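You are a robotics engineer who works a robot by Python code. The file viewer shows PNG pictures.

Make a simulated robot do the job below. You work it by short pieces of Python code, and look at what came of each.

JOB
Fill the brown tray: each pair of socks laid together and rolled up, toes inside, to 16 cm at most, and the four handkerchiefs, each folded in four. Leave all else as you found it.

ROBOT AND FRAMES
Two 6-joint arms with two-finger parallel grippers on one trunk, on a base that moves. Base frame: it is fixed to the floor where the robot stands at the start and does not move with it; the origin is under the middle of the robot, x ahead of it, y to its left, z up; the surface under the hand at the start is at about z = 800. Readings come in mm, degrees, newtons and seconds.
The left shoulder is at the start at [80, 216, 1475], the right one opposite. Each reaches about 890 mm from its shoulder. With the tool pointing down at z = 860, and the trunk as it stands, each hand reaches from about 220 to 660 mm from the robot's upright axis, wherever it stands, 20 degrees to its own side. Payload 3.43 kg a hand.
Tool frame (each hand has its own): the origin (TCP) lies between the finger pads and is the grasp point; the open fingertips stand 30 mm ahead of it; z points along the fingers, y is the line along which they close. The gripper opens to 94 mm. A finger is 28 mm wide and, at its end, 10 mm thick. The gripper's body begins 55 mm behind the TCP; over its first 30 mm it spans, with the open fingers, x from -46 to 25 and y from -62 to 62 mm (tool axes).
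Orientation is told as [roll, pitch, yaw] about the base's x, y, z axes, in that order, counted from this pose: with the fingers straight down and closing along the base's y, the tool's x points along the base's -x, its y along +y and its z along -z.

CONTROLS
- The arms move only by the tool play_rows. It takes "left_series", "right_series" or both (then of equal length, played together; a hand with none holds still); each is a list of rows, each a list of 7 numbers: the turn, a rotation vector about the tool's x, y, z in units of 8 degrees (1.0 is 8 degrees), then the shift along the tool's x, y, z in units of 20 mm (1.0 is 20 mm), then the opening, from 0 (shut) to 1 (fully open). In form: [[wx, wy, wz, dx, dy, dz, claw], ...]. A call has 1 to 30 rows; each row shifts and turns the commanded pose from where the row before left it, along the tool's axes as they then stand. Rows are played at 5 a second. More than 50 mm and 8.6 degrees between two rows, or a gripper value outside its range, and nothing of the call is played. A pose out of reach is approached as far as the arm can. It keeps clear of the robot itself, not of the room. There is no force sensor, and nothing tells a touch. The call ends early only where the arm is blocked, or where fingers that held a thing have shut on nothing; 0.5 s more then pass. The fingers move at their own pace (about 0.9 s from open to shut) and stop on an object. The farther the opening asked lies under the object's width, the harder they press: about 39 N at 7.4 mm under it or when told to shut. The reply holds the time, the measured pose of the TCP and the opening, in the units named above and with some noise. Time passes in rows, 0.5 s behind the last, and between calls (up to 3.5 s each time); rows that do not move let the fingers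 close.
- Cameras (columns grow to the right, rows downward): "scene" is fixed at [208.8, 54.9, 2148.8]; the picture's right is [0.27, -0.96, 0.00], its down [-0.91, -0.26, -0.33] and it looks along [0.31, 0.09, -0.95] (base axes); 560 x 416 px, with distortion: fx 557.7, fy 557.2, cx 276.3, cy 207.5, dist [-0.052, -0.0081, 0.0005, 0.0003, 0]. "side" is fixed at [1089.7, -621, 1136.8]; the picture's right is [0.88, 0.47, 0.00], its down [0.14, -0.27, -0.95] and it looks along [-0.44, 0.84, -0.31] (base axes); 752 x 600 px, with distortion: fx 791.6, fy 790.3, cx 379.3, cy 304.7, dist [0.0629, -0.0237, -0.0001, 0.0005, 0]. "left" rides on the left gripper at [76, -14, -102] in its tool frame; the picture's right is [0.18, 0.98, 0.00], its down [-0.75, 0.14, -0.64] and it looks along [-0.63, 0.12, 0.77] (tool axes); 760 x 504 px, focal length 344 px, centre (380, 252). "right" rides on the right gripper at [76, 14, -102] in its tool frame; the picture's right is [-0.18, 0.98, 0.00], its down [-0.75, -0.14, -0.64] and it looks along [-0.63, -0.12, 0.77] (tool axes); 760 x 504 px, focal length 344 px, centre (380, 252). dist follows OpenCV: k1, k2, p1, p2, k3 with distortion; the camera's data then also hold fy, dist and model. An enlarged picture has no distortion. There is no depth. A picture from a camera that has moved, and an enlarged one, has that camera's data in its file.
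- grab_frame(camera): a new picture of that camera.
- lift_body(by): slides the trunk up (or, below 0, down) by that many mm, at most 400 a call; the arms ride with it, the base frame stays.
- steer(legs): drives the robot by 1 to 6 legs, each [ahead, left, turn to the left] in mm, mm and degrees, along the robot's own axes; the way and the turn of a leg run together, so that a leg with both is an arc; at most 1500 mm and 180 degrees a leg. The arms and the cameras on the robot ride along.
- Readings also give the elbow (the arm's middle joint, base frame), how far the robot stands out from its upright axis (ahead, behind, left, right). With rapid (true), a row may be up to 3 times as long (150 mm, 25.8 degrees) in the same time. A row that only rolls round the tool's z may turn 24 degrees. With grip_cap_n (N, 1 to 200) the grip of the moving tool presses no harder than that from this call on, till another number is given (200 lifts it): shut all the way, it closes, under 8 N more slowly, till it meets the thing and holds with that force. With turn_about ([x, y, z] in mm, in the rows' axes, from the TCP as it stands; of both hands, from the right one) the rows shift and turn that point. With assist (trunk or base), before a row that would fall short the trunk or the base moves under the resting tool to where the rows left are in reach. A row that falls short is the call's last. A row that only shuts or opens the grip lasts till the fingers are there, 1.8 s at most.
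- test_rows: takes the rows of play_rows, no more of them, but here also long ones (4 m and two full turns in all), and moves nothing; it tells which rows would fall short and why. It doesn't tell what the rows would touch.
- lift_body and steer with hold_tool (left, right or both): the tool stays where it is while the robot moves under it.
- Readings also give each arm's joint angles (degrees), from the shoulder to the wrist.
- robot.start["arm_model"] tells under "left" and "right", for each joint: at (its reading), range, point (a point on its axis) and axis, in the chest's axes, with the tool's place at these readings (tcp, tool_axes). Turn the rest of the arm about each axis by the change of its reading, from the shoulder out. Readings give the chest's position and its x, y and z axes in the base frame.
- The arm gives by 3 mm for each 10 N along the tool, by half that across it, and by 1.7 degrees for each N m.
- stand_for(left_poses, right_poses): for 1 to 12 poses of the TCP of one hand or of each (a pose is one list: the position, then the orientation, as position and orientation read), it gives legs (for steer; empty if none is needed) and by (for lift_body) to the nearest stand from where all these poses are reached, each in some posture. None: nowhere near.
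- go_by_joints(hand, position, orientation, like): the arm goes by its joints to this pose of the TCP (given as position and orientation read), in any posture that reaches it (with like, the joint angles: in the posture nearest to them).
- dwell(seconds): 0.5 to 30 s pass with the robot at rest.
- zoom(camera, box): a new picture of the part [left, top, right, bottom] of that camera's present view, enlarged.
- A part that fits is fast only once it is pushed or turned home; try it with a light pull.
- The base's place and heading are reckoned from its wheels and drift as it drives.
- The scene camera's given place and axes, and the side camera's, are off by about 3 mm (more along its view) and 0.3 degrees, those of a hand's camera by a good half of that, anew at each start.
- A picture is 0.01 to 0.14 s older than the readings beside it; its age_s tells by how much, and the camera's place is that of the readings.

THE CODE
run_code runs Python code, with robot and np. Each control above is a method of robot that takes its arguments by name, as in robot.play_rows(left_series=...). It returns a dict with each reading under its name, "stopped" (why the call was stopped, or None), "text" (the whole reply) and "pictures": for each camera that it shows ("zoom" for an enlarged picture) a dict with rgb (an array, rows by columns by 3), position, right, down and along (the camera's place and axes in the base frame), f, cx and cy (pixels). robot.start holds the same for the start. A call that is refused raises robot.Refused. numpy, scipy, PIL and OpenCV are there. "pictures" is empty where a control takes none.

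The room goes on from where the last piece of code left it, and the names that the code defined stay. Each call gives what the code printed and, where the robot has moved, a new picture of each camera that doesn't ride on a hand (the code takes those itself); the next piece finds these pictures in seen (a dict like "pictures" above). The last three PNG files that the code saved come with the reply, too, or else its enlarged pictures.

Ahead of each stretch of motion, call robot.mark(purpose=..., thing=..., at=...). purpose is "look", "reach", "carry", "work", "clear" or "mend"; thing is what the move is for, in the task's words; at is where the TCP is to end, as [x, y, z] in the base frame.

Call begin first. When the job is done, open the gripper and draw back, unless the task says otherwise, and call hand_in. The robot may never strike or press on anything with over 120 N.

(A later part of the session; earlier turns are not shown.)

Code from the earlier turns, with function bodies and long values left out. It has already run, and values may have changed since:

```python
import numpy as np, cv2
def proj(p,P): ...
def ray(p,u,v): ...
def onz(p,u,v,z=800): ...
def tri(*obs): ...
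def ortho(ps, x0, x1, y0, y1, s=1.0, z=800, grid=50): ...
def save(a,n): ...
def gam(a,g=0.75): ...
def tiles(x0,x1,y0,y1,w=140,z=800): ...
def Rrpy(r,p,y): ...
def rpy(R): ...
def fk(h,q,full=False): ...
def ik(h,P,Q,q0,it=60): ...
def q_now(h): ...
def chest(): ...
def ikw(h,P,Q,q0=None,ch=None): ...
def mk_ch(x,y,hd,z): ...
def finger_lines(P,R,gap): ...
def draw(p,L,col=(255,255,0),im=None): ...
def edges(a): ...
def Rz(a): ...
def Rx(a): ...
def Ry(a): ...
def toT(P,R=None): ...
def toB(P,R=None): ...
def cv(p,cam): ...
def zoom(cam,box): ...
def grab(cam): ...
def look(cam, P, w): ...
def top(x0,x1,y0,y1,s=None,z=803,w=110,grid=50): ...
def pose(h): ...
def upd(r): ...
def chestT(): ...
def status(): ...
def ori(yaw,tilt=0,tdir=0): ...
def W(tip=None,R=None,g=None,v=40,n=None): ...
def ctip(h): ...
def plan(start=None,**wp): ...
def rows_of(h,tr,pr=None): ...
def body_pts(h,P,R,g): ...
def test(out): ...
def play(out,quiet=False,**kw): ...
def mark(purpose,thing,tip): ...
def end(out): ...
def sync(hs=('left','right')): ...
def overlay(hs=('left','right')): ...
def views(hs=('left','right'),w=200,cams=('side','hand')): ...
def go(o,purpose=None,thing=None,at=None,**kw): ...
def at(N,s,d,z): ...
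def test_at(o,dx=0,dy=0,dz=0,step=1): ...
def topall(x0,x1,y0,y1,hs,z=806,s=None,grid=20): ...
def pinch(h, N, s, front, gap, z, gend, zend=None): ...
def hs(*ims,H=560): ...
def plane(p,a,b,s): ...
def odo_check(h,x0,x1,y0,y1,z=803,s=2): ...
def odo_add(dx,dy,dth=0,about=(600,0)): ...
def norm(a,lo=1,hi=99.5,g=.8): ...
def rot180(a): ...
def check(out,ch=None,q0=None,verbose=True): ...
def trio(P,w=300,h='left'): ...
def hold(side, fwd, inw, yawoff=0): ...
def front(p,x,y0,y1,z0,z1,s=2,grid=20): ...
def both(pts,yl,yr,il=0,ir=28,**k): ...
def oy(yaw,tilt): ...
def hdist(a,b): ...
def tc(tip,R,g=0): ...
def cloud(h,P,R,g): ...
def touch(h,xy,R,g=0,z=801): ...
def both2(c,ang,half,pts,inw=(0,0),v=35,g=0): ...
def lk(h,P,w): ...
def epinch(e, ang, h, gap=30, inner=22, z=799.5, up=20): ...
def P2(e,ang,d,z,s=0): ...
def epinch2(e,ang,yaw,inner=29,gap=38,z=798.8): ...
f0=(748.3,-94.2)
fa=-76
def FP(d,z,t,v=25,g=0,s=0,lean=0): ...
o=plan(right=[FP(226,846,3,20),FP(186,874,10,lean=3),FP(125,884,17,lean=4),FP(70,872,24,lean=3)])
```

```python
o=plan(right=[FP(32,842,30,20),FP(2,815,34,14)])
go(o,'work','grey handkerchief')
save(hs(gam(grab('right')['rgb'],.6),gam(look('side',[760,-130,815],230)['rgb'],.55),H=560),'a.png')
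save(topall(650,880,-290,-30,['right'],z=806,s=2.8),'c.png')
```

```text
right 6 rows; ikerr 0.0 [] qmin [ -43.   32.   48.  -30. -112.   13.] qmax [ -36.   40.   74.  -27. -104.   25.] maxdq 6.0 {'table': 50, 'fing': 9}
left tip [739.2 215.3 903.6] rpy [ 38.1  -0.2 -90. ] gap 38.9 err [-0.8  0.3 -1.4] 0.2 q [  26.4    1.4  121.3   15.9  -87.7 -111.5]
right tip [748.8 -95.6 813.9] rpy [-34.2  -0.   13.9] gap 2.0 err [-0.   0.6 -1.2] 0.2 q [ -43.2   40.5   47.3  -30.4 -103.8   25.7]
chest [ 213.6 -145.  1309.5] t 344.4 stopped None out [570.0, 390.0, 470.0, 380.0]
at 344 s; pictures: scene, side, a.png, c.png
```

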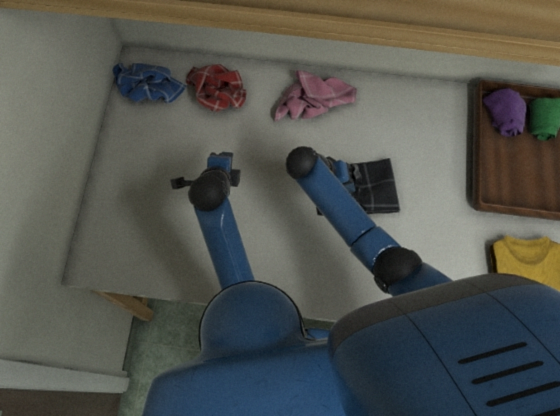

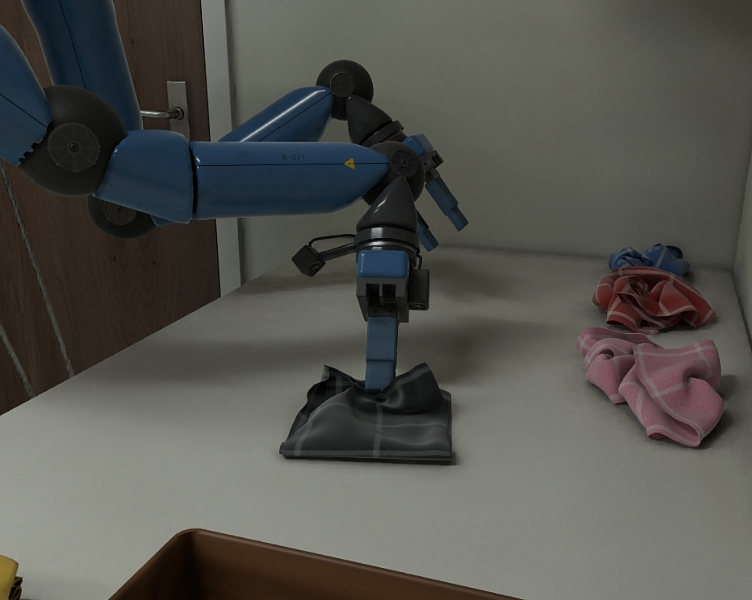

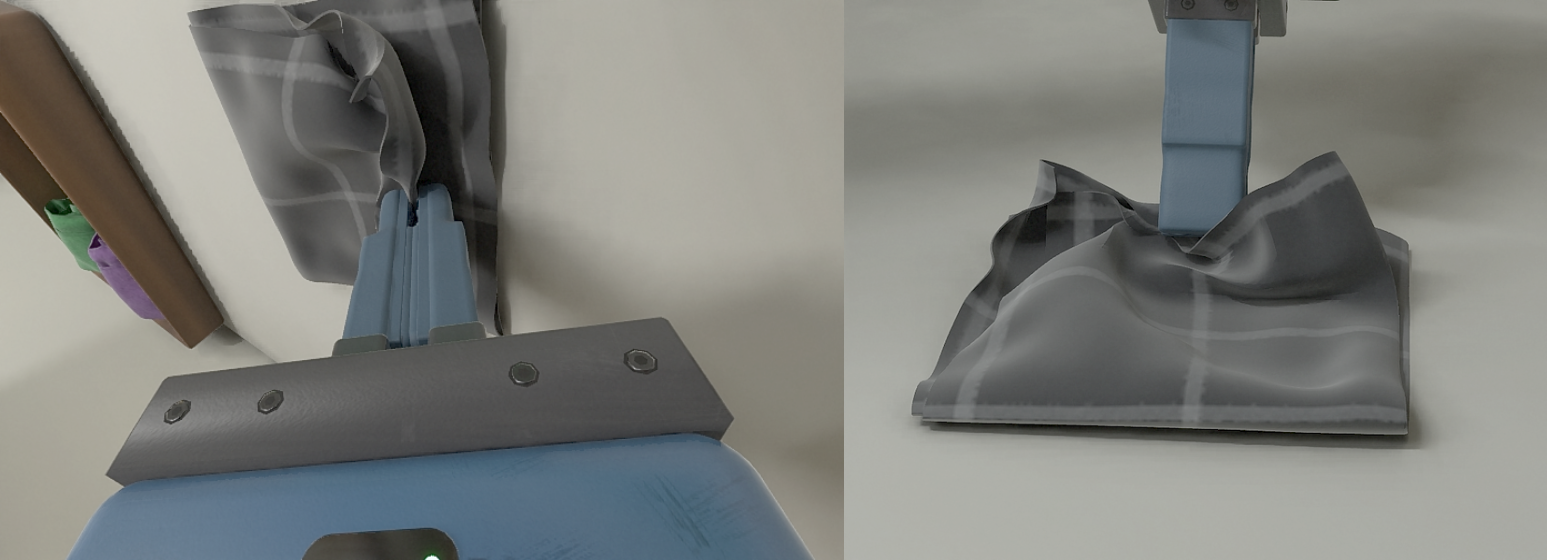

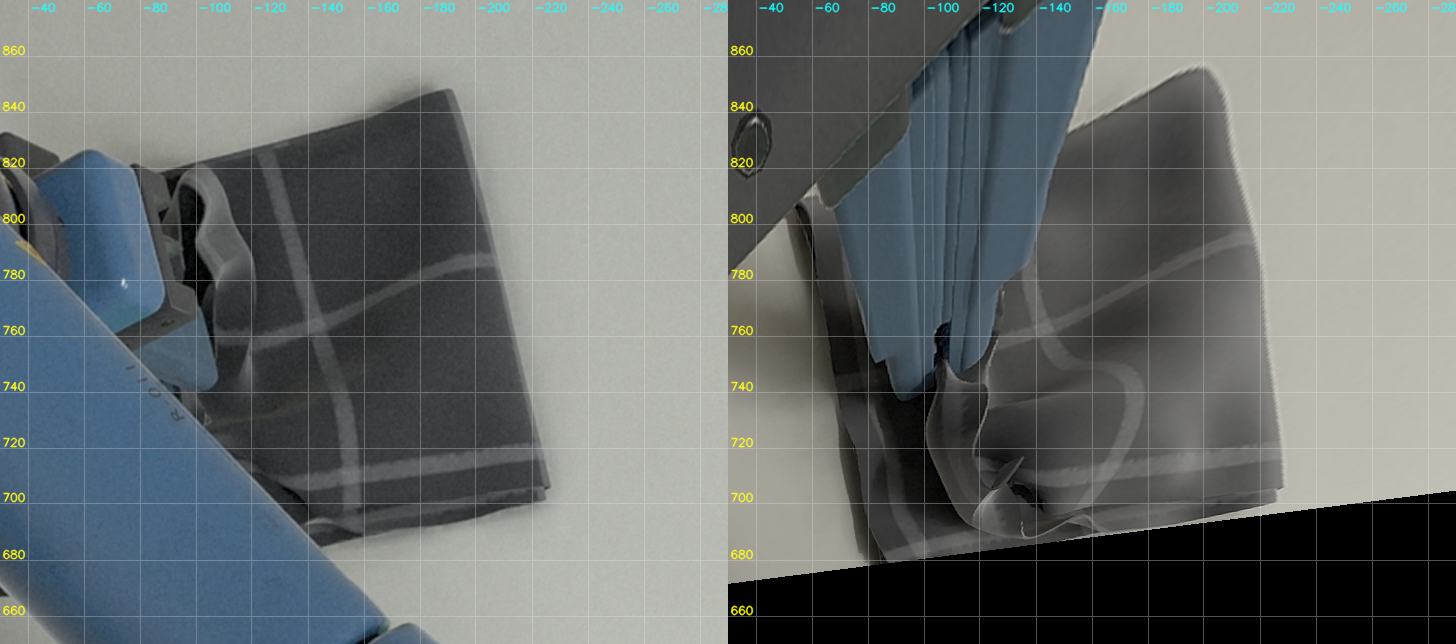

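```python
o=plan(right=[W(P2(f0,fa,0,815),ori(14,34,fa),14,n=2),FP(-18,816,31,12,g=16),FP(-36,826,24,16,g=18),FP(-30,862,10,22,g=24,lean=3)])
go(o,'clear','grey handkerchief')
save(hs(gam(grab('right')['rgb'],.6),gam(look('side',[760,-130,815],230)['rgb'],.55),H=560),'a.png')
save(topall(650,880,-290,-30,['right'],z=806,s=2.8),'c.png')
```

```text
right 7 rows; ikerr 0.0 [] qmin [ -44.   33.   47.  -30. -110.   21.] qmax [ -38.   41.   76.  -11. -104.   26.] maxdq 11.0 {'table': 50, 'fing': 5}
left tip [739.4 215.6 903.4] rpy [ 38.1  -0.3 -90. ] gap 38.9 err [-0.7  0.7 -1.6] 0.3 q [  26.4    1.4  121.3   15.9  -87.7 -111.5]
right tip [740.9 -64.6 860.9] rpy [-10.   -3.   14.2] gap 24.1 err [-0.2  0.5 -1.1] 0.2 q [ -38.3   33.    75.7  -11.  -109.6   20.4]
chest [ 213.8 -144.5 1309.5] t 346.6 stopped None out [570.0, 390.0, 470.0, 380.0]
at 347 s; pictures: scene, side, a.png, c.png
```

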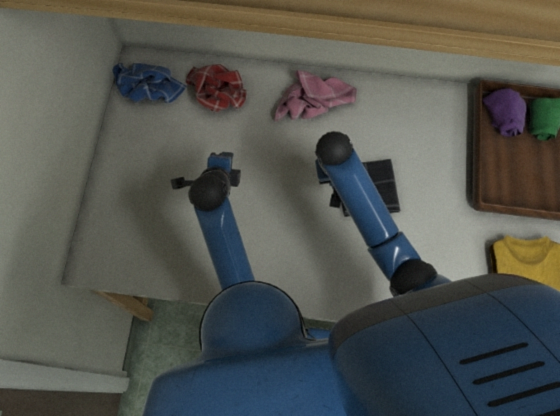

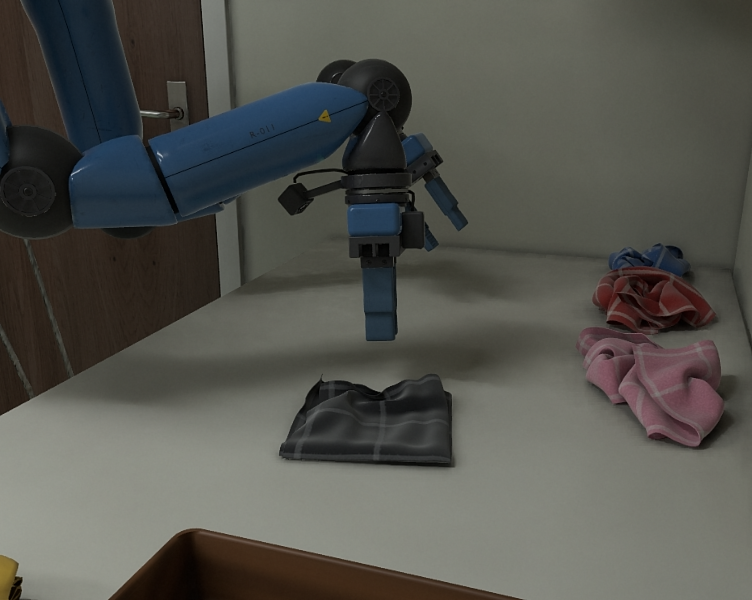

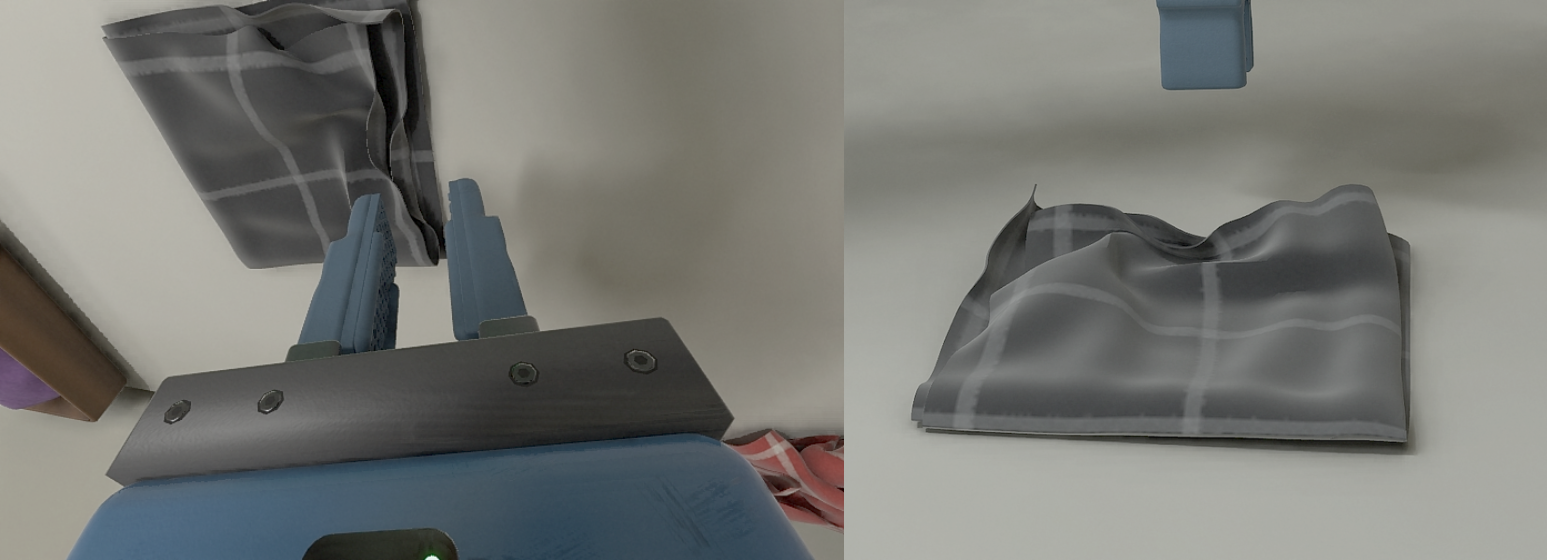

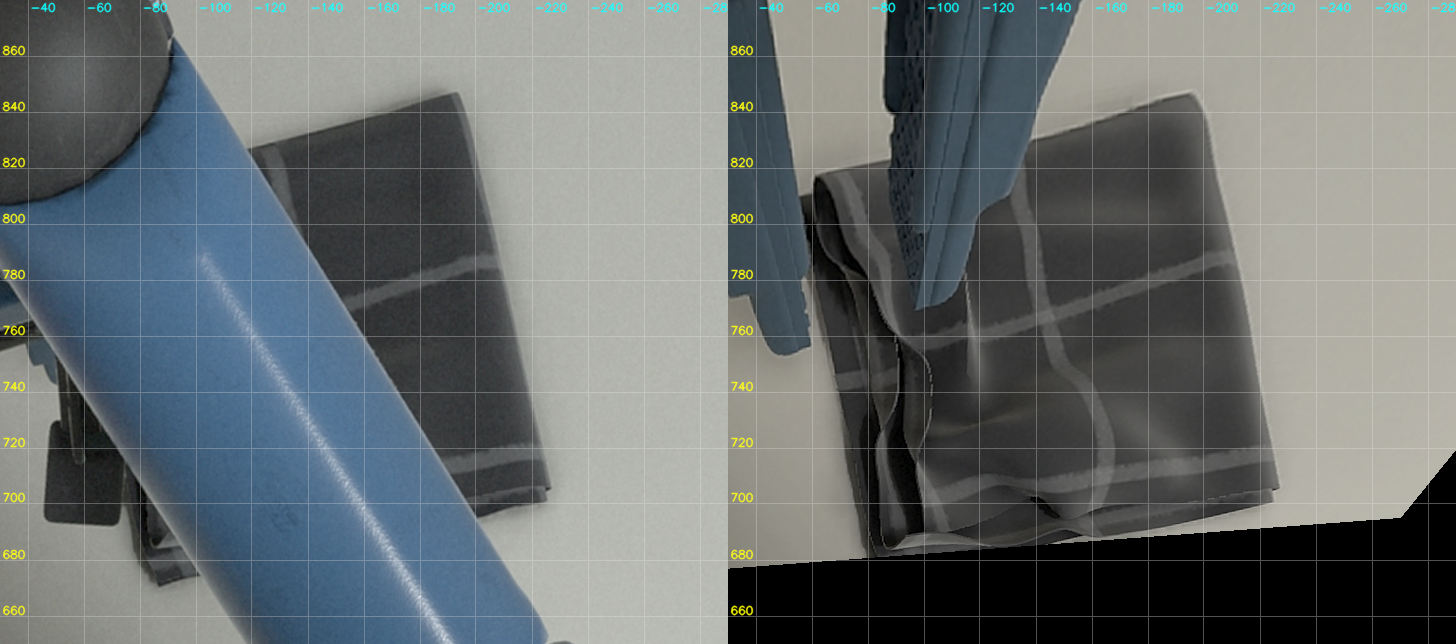

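```python
e=(775,-210);ang=102.6
R1=ori(12.6,4,ang)
o=plan(right=[W(P2(e,ang,40,858),Rz(12.6)@Ry(-4)@Rz(-12.6)@ori(12.6,0),34,v=38),W(P2(e,ang,4,822),R1,34,v=25),W(P2(e,ang,4,800.3),R1,34,v=11),W(P2(e,ang,14,800.3),R1,13,n=3),W(P2(e,ang,18,800.3),R1,0,n=1),W(None,None,0,n=1),W(P2(e,ang,12,822),ori(11,18,ang),0,v=14)])
go(o,'reach','grey handkerchief',at=P2(e,ang,18,800))
save(hs(gam(grab('right')['rgb'],.6),gam(look('side',[770,-170,815],230)['rgb'],.55),H=560),'a.png')
```

```text
right 14 rows; ikerr 0.0 [] qmin [ -32.   25.   78.   -8. -110.    4.] qmax [ -11.   29.   88.   19. -103.   16.] maxdq 8.0 {'table': 77, 'fing': -1}
left tip [739.3 215.8 903.6] rpy [ 38.1  -0.3 -90. ] gap 38.9 err [-0.7  0.9 -1.4] 0.3 q [  26.4    1.4  121.4   15.9  -87.7 -111.5]
right tip [ 772.5 -197.2  820.8] rpy [17.8  0.5 11.1] gap 2.3 err [ 0.1  1.2 -1.1] 0.2 q [ -11.    25.3   79.8   18.4 -104.9    4.5]
chest [ 213.6 -144.2 1309.5] t 354.8 stopped None out [620.0, 390.0, 470.0, 380.0]
at 355 s; pictures: scene, side, a.png
```

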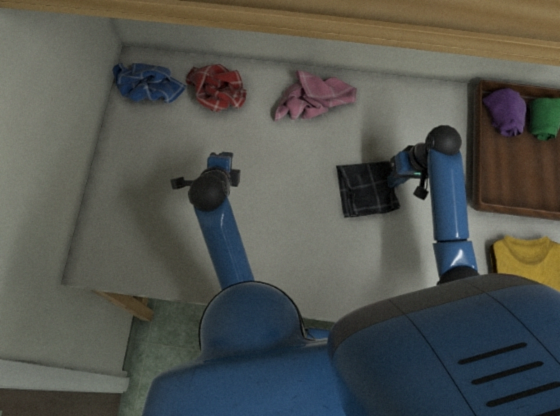

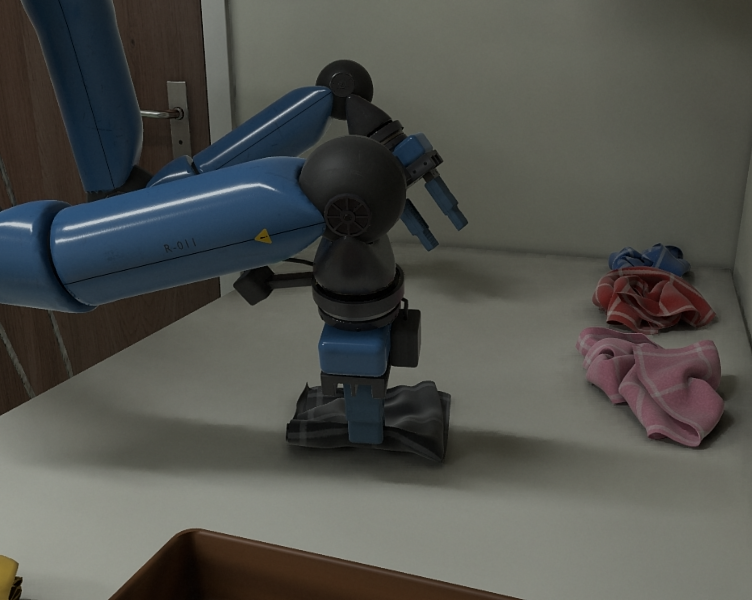

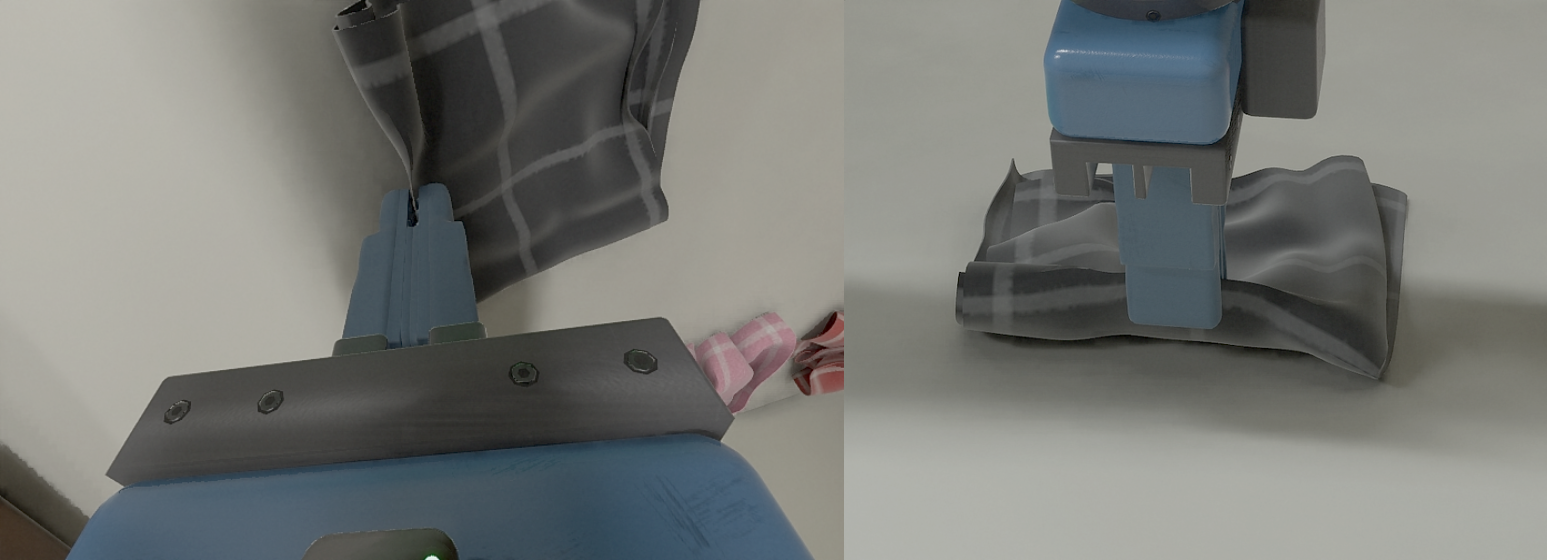

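```python
def TR(yaw,t,lean=0): return Ry(-lean)@ori(yaw,t,yaw+90)
o=plan(right=[W((798,-275,856),TR(12,30),0,v=25),W((826,-365,880),TR(8,32),0,v=30),W((837,-450,878),TR(2,30),0,v=30),W((838,-540,858),TR(0,24,2),0,v=25),W((838,-592,820),TR(0,19,2),0,v=16)])
go(o,'carry','grey handkerchief')
save(hs(gam(grab('right')['rgb'],.6),gam(grab('side')['rgb'],.55),H=560),'a.png')
save(topall(700,1000,-690,-400,['right'],z=808,s=2.4),'c.png')
```

```text
right 18 rows; ikerr 0.0 [] qmin [  -7.   26.   30.   17. -112.  -31.] qmax [ 29.  52.  80.  32. -91.   2.] maxdq 5.0 {'table': 79, 'fing': 16, 'tray': 24}
left tip [739.2 215.3 903.6] rpy [ 38.1  -0.2 -90. ] gap 38.9 err [-0.8  0.3 -1.4] 0.2 q [  26.4    1.4  121.4   15.9  -87.7 -111.5]
right tip [ 838.5 -592.   820.5] rpy [18.7 -2.  -0.1] gap 2.3 err [0.5 0.2 0.6] 0.3 q [ 29.3  51.9  31.7  17.2 -91.3 -30.6]
chest [ 213.6 -144.9 1309.5] t 358.9 stopped None out [680.0, 390.0, 470.0, 580.0]
at 359 s; pictures: scene, side, a.png, c.png
```

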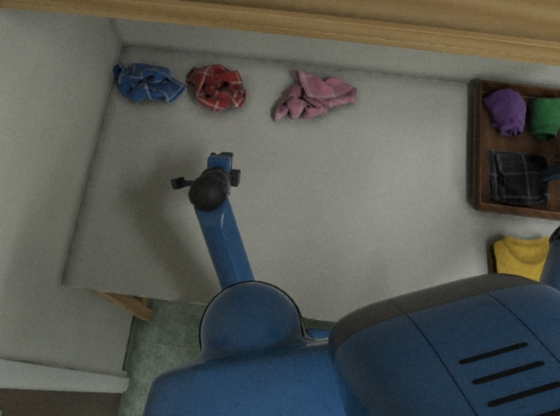

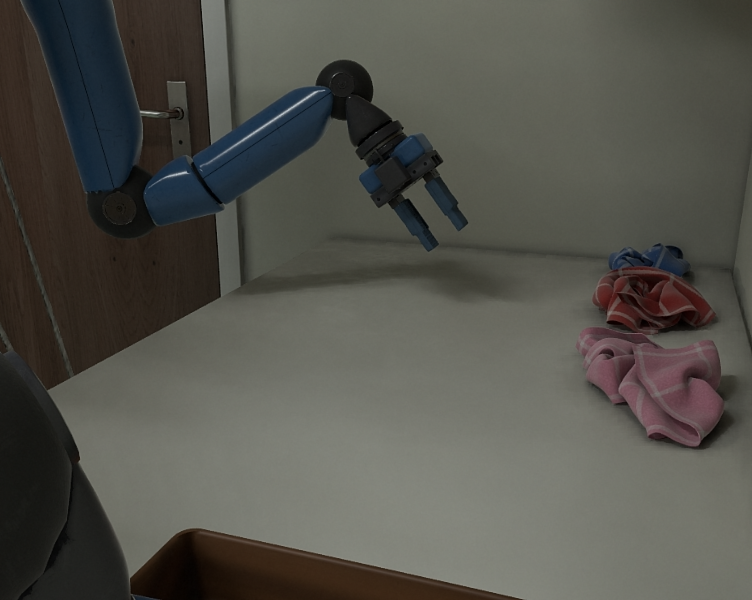

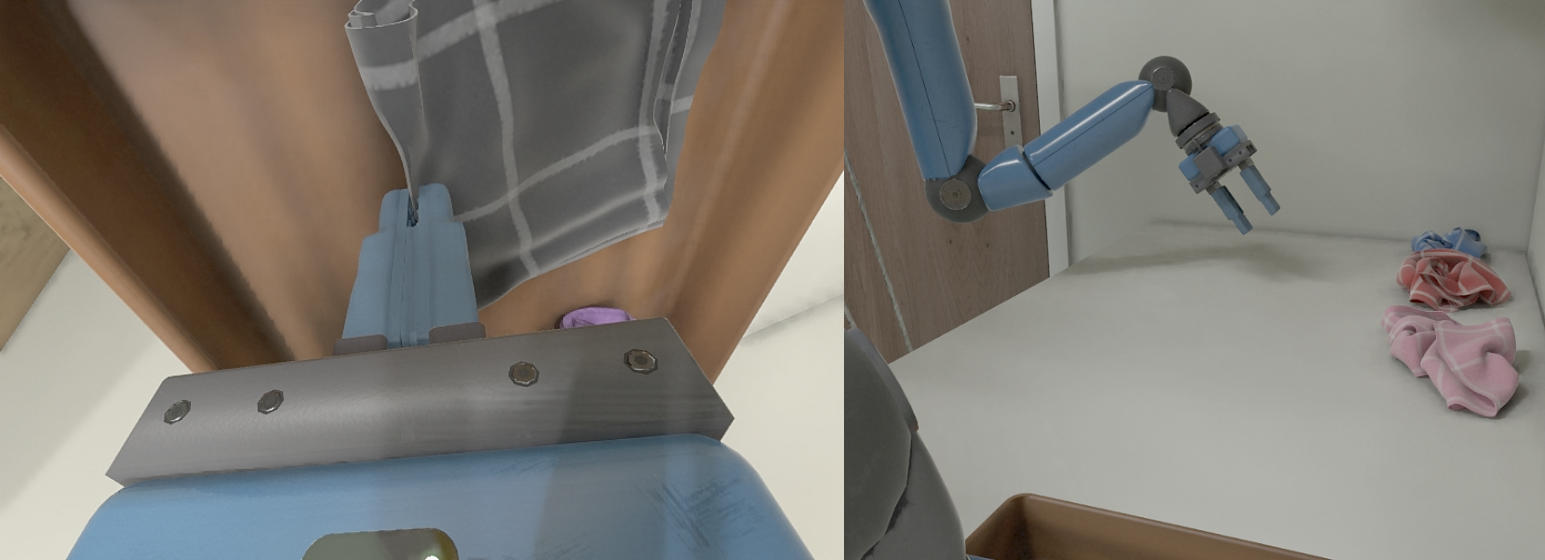

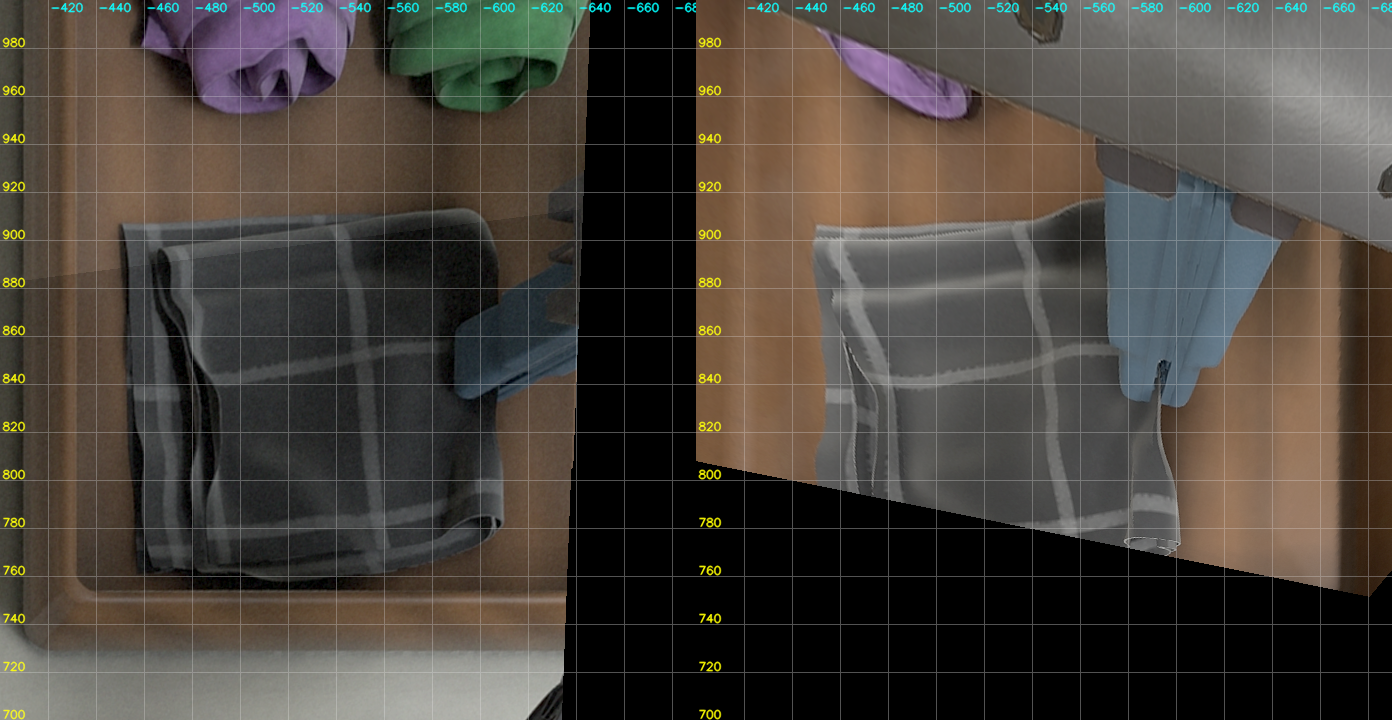

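```python
o=plan(right=[W((841,-612,813),TR(-1,11,1),0,v=12),W((841,-614,813),TR(-1,10,1),14,n=2),W((841,-630,816),TR(-1,6,1),16,v=12),W((838,-632,850),TR(0,3,4),20,v=22),W((815,-560,905),TR(15,0,14),30,v=40)])
go(o,'clear','grey handkerchief')
save(topall(700,1000,-690,-400,['right'],z=808,s=2.4),'c.png');save(gam(grab('right')['rgb'],.6),'a.png')
```

```text
right 10 rows; ikerr 0.0 [] qmin [  23.   30.   29.    5. -106.  -36.] qmax [ 29.  53.  89.  14. -88. -28.] maxdq 14.0 {'table': 80, 'fing': 9, 'tray': 21}
left tip [739.4 215.1 903.7] rpy [ 38.1  -0.2 -90. ] gap 38.9 err [-0.6  0.2 -1.3] 0.2 q [  26.4    1.4  121.3   15.9  -87.7 -111.5]
right tip [ 814.7 -560.   904.5] rpy [ -3.9 -13.4  15.6] gap 30.4 err [-0.3  0.1 -0.5] 0.3 q [  22.6   29.4   89.4    5.4 -105.8  -36.1]
chest [ 213.8 -145.1 1309.5] t 361.4 stopped None out [630.0, 390.0, 470.0, 460.0]
at 361 s; pictures: scene, side, c.png, a.png
```

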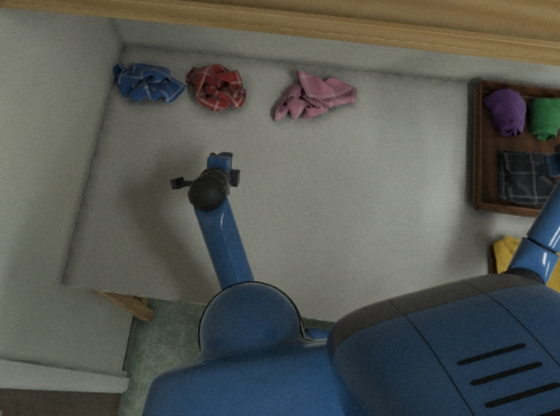

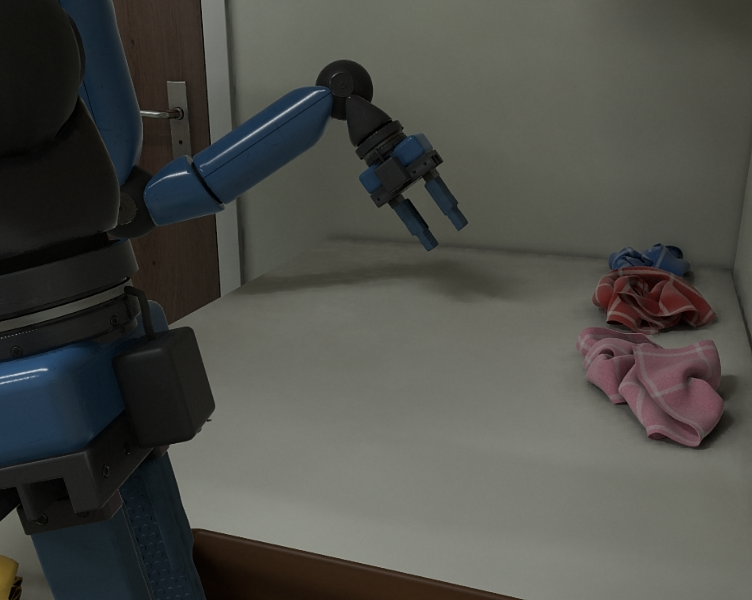

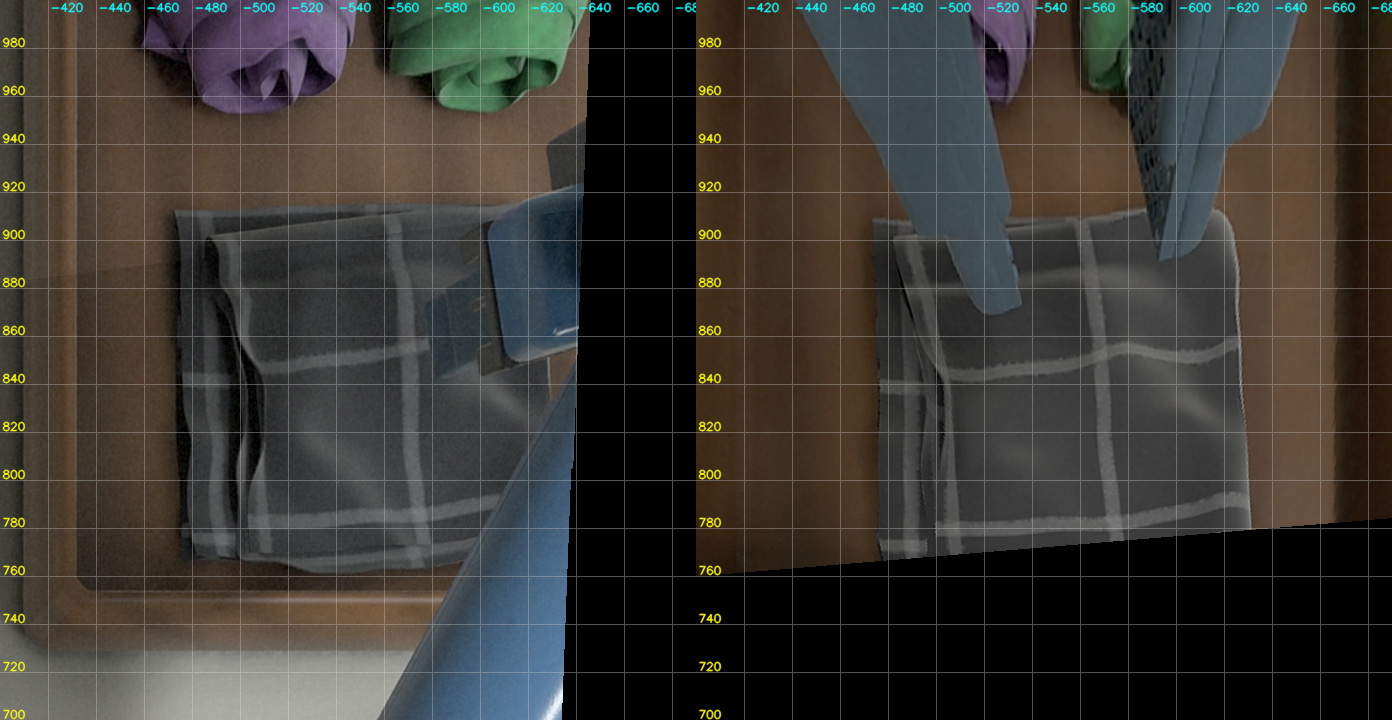

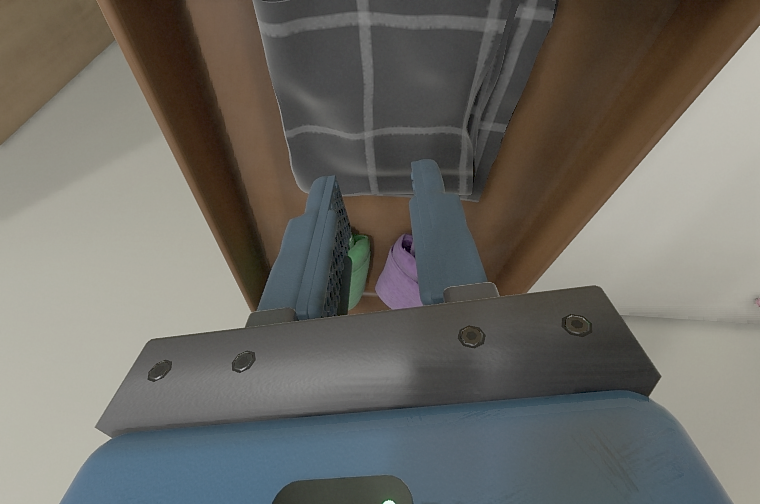

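```python
Rv=ori(10,0)
o=plan(right=[W((810,-546,845),ori(10,3,0),0,v=30),W((808,-540,815),Rv,0,v=18),W((808,-538,806.3),Rv,0,v=7),W((808,-519,806.3),Rv,0,v=7),W((808,-516,830),Rv,0,v=16),W((795,-490,900),ori(20,14,0),10,v=35)])
go(o,'work','grey handkerchief',at=(808,-519,807))
save(topall(700,1000,-690,-400,['right'],z=810,s=2.4),'c.png');save(gam(grab('right')['rgb'],.6),'a.png')
```

```text
right 12 rows; ikerr 0.0 [] qmin [  16.   23.   67.   -0. -109.  -34.] qmax [  21.   33.   99.    4. -100.  -27.] maxdq 12.0 {'table': 91, 'fing': 6, 'tray': 48}
left tip [738.9 215.4 903.8] rpy [ 38.1  -0.3 -90. ] gap 38.9 err [-1.1  0.5 -1.2] 0.3 q [  26.4    1.4  121.4   15.9  -87.7 -111.5]
right tip [ 794.9 -489.4  900.1] rpy [ -4.8 -13.2  20.6] gap 9.9 err [-0.1  0.5  0.1] 0.1 q [  15.7   23.    99.1    4.2 -108.6  -34.3]
chest [ 213.2 -144.7 1309.5] t 364.7 stopped None out [610.0, 390.0, 470.0, 400.0]
at 365 s; pictures: scene, side, c.png, a.png
```

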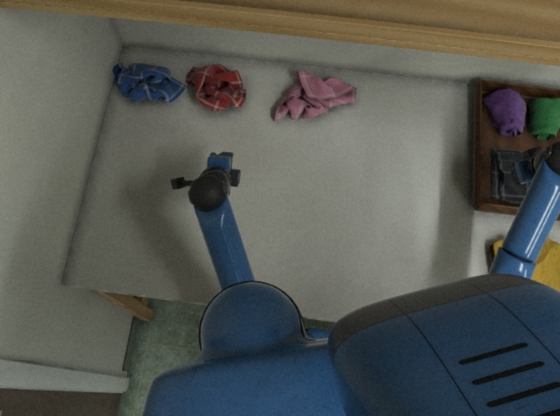

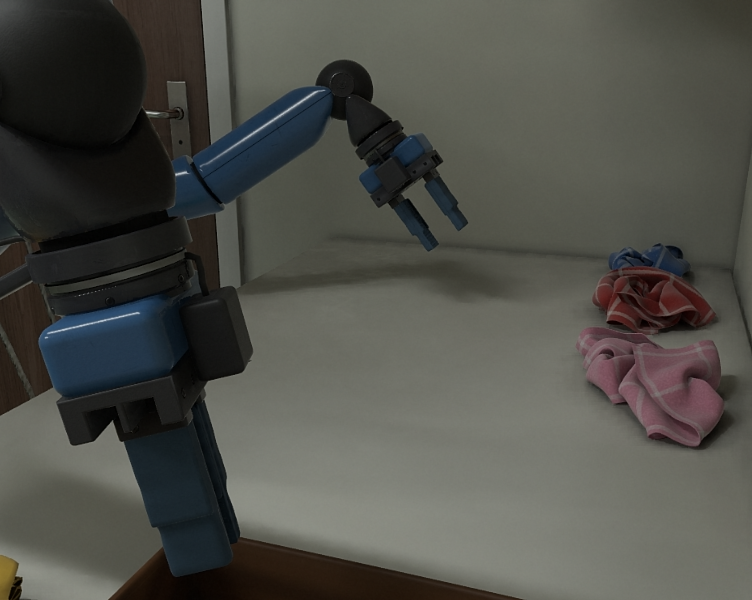

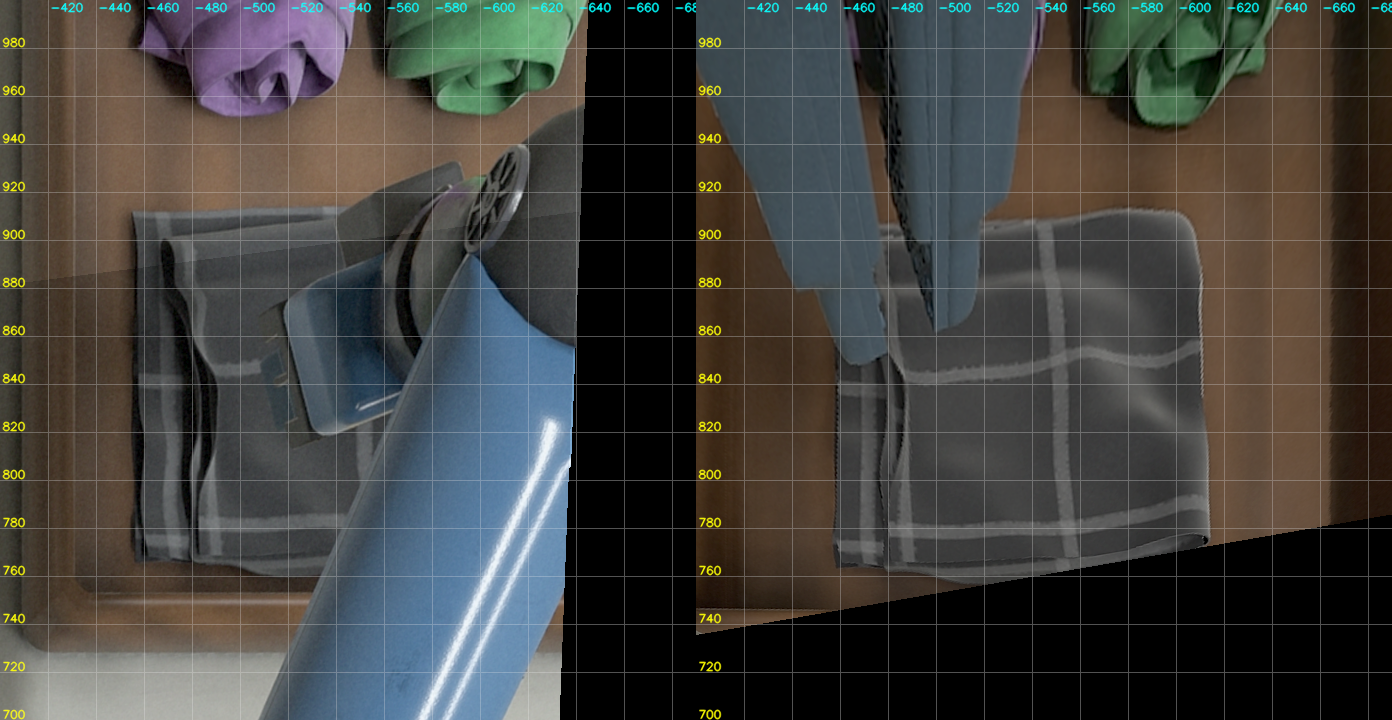

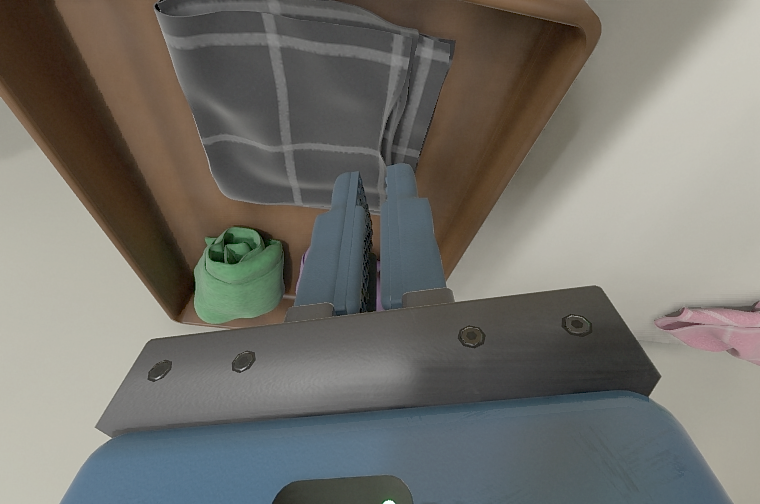

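```python
A0=[912,124,825];B0=[990,42,845]
pA=[look('side',A0,100),look('scene',A0,100),look('left',A0,120)]
pB=[look('side',B0,120),look('scene',B0,120),look('left',B0,140)]
save(hs(*[gam(p['rgb'],.7) for p in pA],H=500),'a.png');save(hs(*[gam(p['rgb'],.7) for p in pB],H=500),'b.png');save(gam(grab('left')['rgb'],.7),'c.png')
print([p['rgb'].shape for p in pA])
```

```text
[(599, 752, 3), (414, 560, 3), (504, 760, 3)]
at 365 s; pictures: c.png
```

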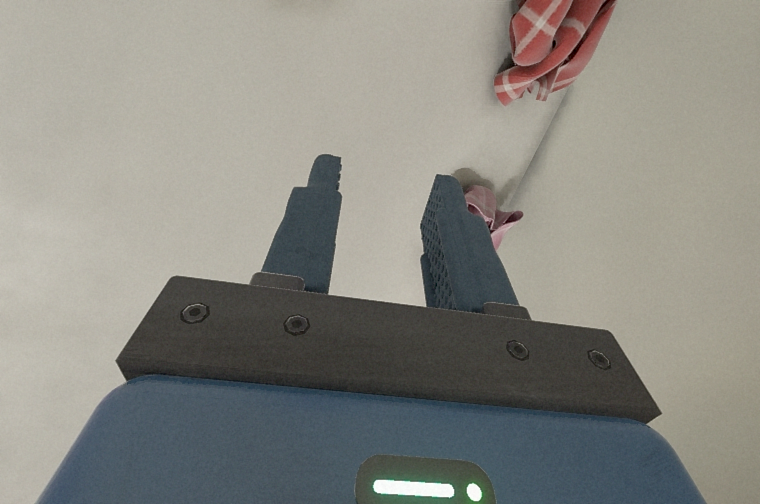

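```python
def pair(ps,gm=.7):
    ims=[gam(p['rgb'],gm) for p in ps];H=max(i.shape[0] for i in ims)
    return np.hstack([np.pad(i,((0,H-i.shape[0]),(0,800-i.shape[1]),(0,0))) for i in ims])   # picture k starts at column 800*k
save(pair(pA[:2]),'a.png');save(pair(pB[:2]),'b.png')
```

```text
at 365 s; pictures: a.png, b.png
```

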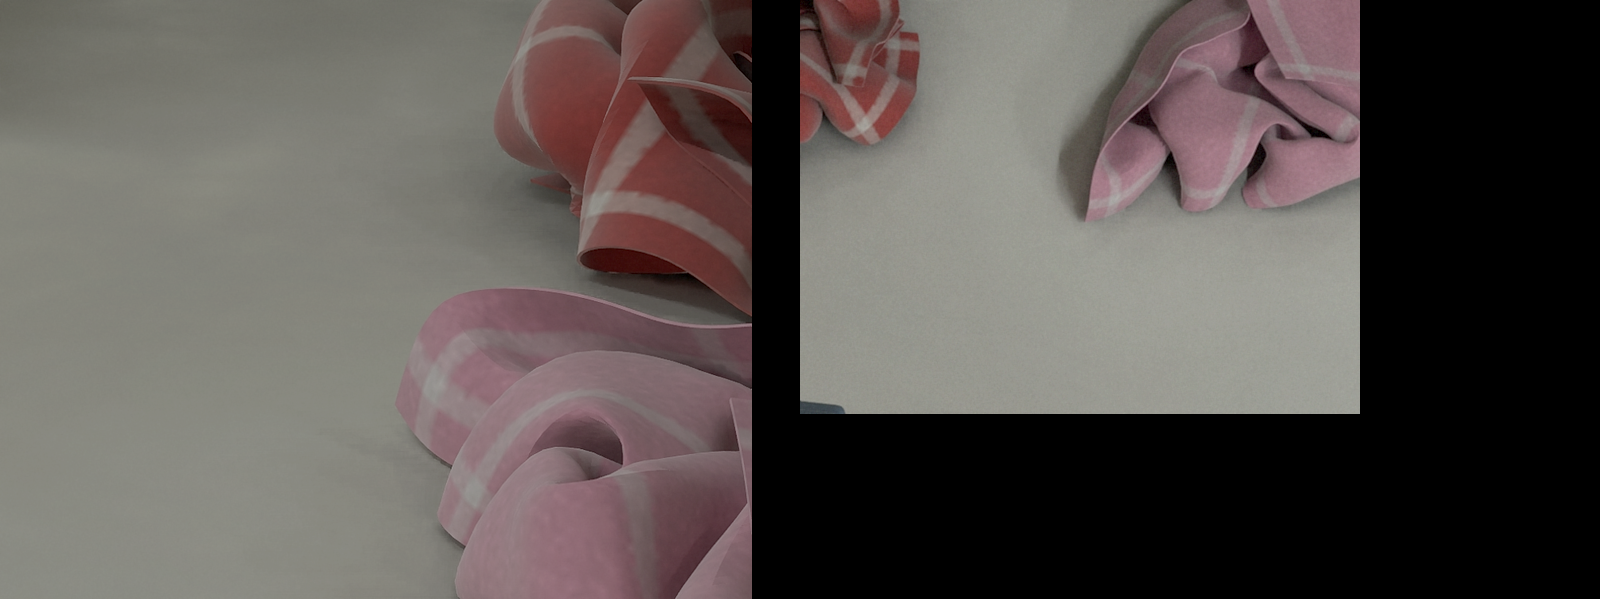

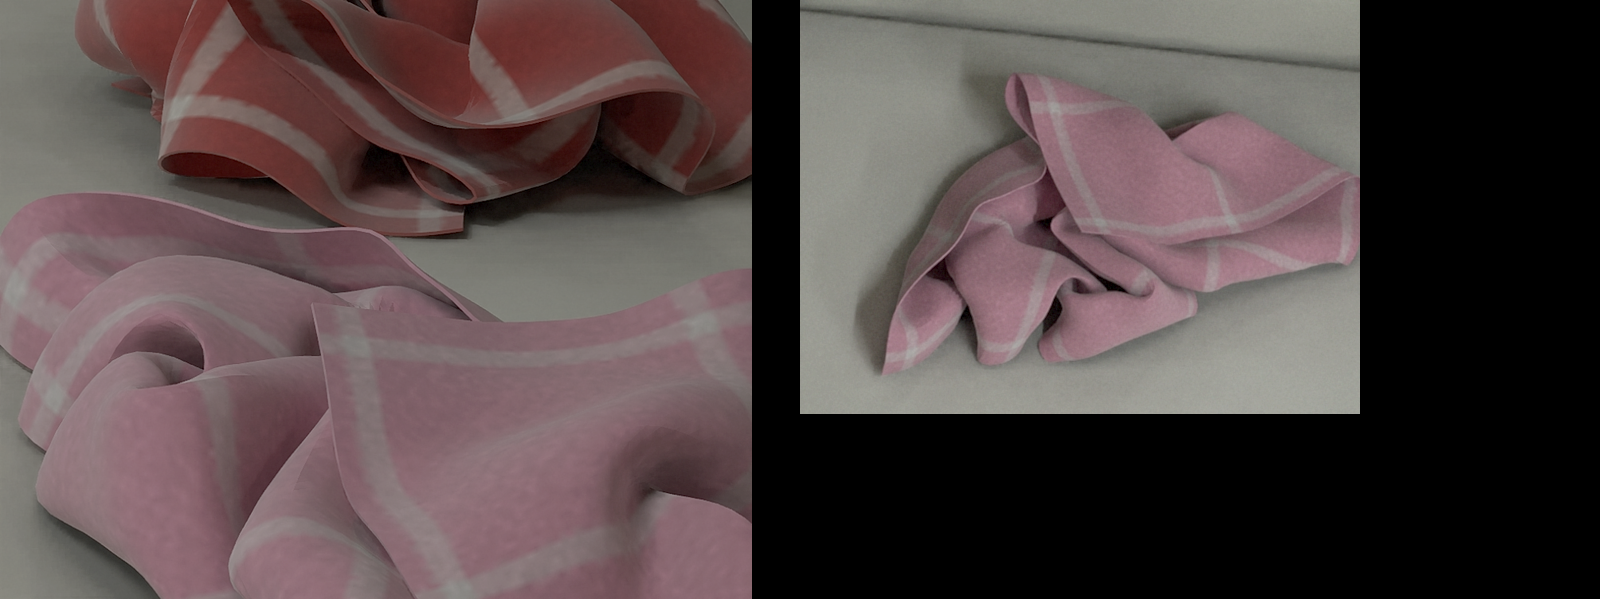

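```python
def T2(ps,a,b,name=''):
    X,r=tri((ps[0],*a),(ps[1],b[0]-800,b[1]));print(name,X.round(1),np.round(r,1));return X
A=T2(pA,(396,405),(1087,221),'A');T2(pA,(432,383),(1111,203),'A cross');T2(pA,(480,289),(1104,150),'A edge top')
B=T2(pB,(312,305),(1081,232),'B');T2(pB,(355,345),(1097,224),'B cross');T2(pB,(703,322),(1052,107),'B cross far');T2(pB,(448,578),(1232,218),'B cross right');T2(pB,(350,497),(1150,243),'edge right')
```

```text
A [916.6 123.3 805.2] [0.5 0.5]
A cross [923.3 113.2 813.9] [0.2 0.2]
A edge top [933.9 117.3 834.8] [3.8 3.8]
B [979.5  41.1 843.4] [0.6 0.6]
B cross [987.1  34.4 839.4] [0.4 0.4]
B cross far [1044.    61.6  841.1] [0.8 0.8]
B cross right [1005.6  -27.1  824.8] [1.4 1.4]
edge right [989.6   9.  822. ] [1.3 1.3]
at 365 s; pictures: none, as the robot has not moved
```

```python
def unit(v): v=np.array(v,float);return v/np.linalg.norm(v)
def frame(z,y):
    z=unit(z);y=np.array(y,float);y=unit(y-z*(y@z));return np.column_stack([np.cross(y,z),y,z])
dB=unit([.79,-.22,-.57]);RB=frame(dB,[.18,-.45,.85]);tB=B+17*unit([.85,-.36,-.40])
o=plan(left=[W((830,150,915),frame([.68,-.1,-.72],[.5,-.25,.5]),24,v=35),W(tB-55*dB,RB,16,v=28)],
       right=[W((740,-420,915),ori(12,32,5),24,v=35),W((680,-340,915),ori(5,50,8),36,v=35)])
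check({'left':[tc(tB,RB,16)]})
go(o,'reach','pink handkerchief',at=tB)
ps=[look('left',B,110),look('side',B,120)];save(pair(ps),'a.png');save(gam(grab('left')['rgb'],.7),'b.png')
```

```text
left 1 rows; ikerr 0.0 [] qmin [   2.   27.   64.   23.  -39. -142.] qmax [   2.   27.   64.   23.  -39. -142.] maxdq 0.0 {'table': 23, 'fing': 19}
left 10 rows; ikerr 0.0 [] qmin [   4.    4.   82.   15.  -86. -139.] qmax [  23.   19.  119.   21.  -49. -114.] maxdq 6.0 {'table': 54, 'fing': 50}
right 10 rows; ikerr 0.0 [] qmin [   1.  -20.  108.    6. -107.  -30.] qmax [ 15.  17. 137.   9. -67.  -6.] maxdq 8.0 {'table': 83, 'tray': 55}
 hands apart 321
left tip [950.2  47.5 867.4] rpy [  52.8   19.3 -119.7] gap 16.5 err [-0.2  0.5 -0.7] 0.2 q [   4.    18.7   82.1   20.9  -49.  -139. ]
right tip [ 680.2 -339.5  914.2] rpy [  3.2 -49.9   3.4] gap 36.0 err [ 0.2  0.7 -0.8] 0.3 q [  0.2 -20.2 136.8   6.8 -67.   -5.3]
chest [ 213.4 -145.1 1309.5] t 367.1 stopped None out [750.0, 390.0, 370.0, 380.0]
at 367 s; pictures: scene, side, a.png, b.png
```

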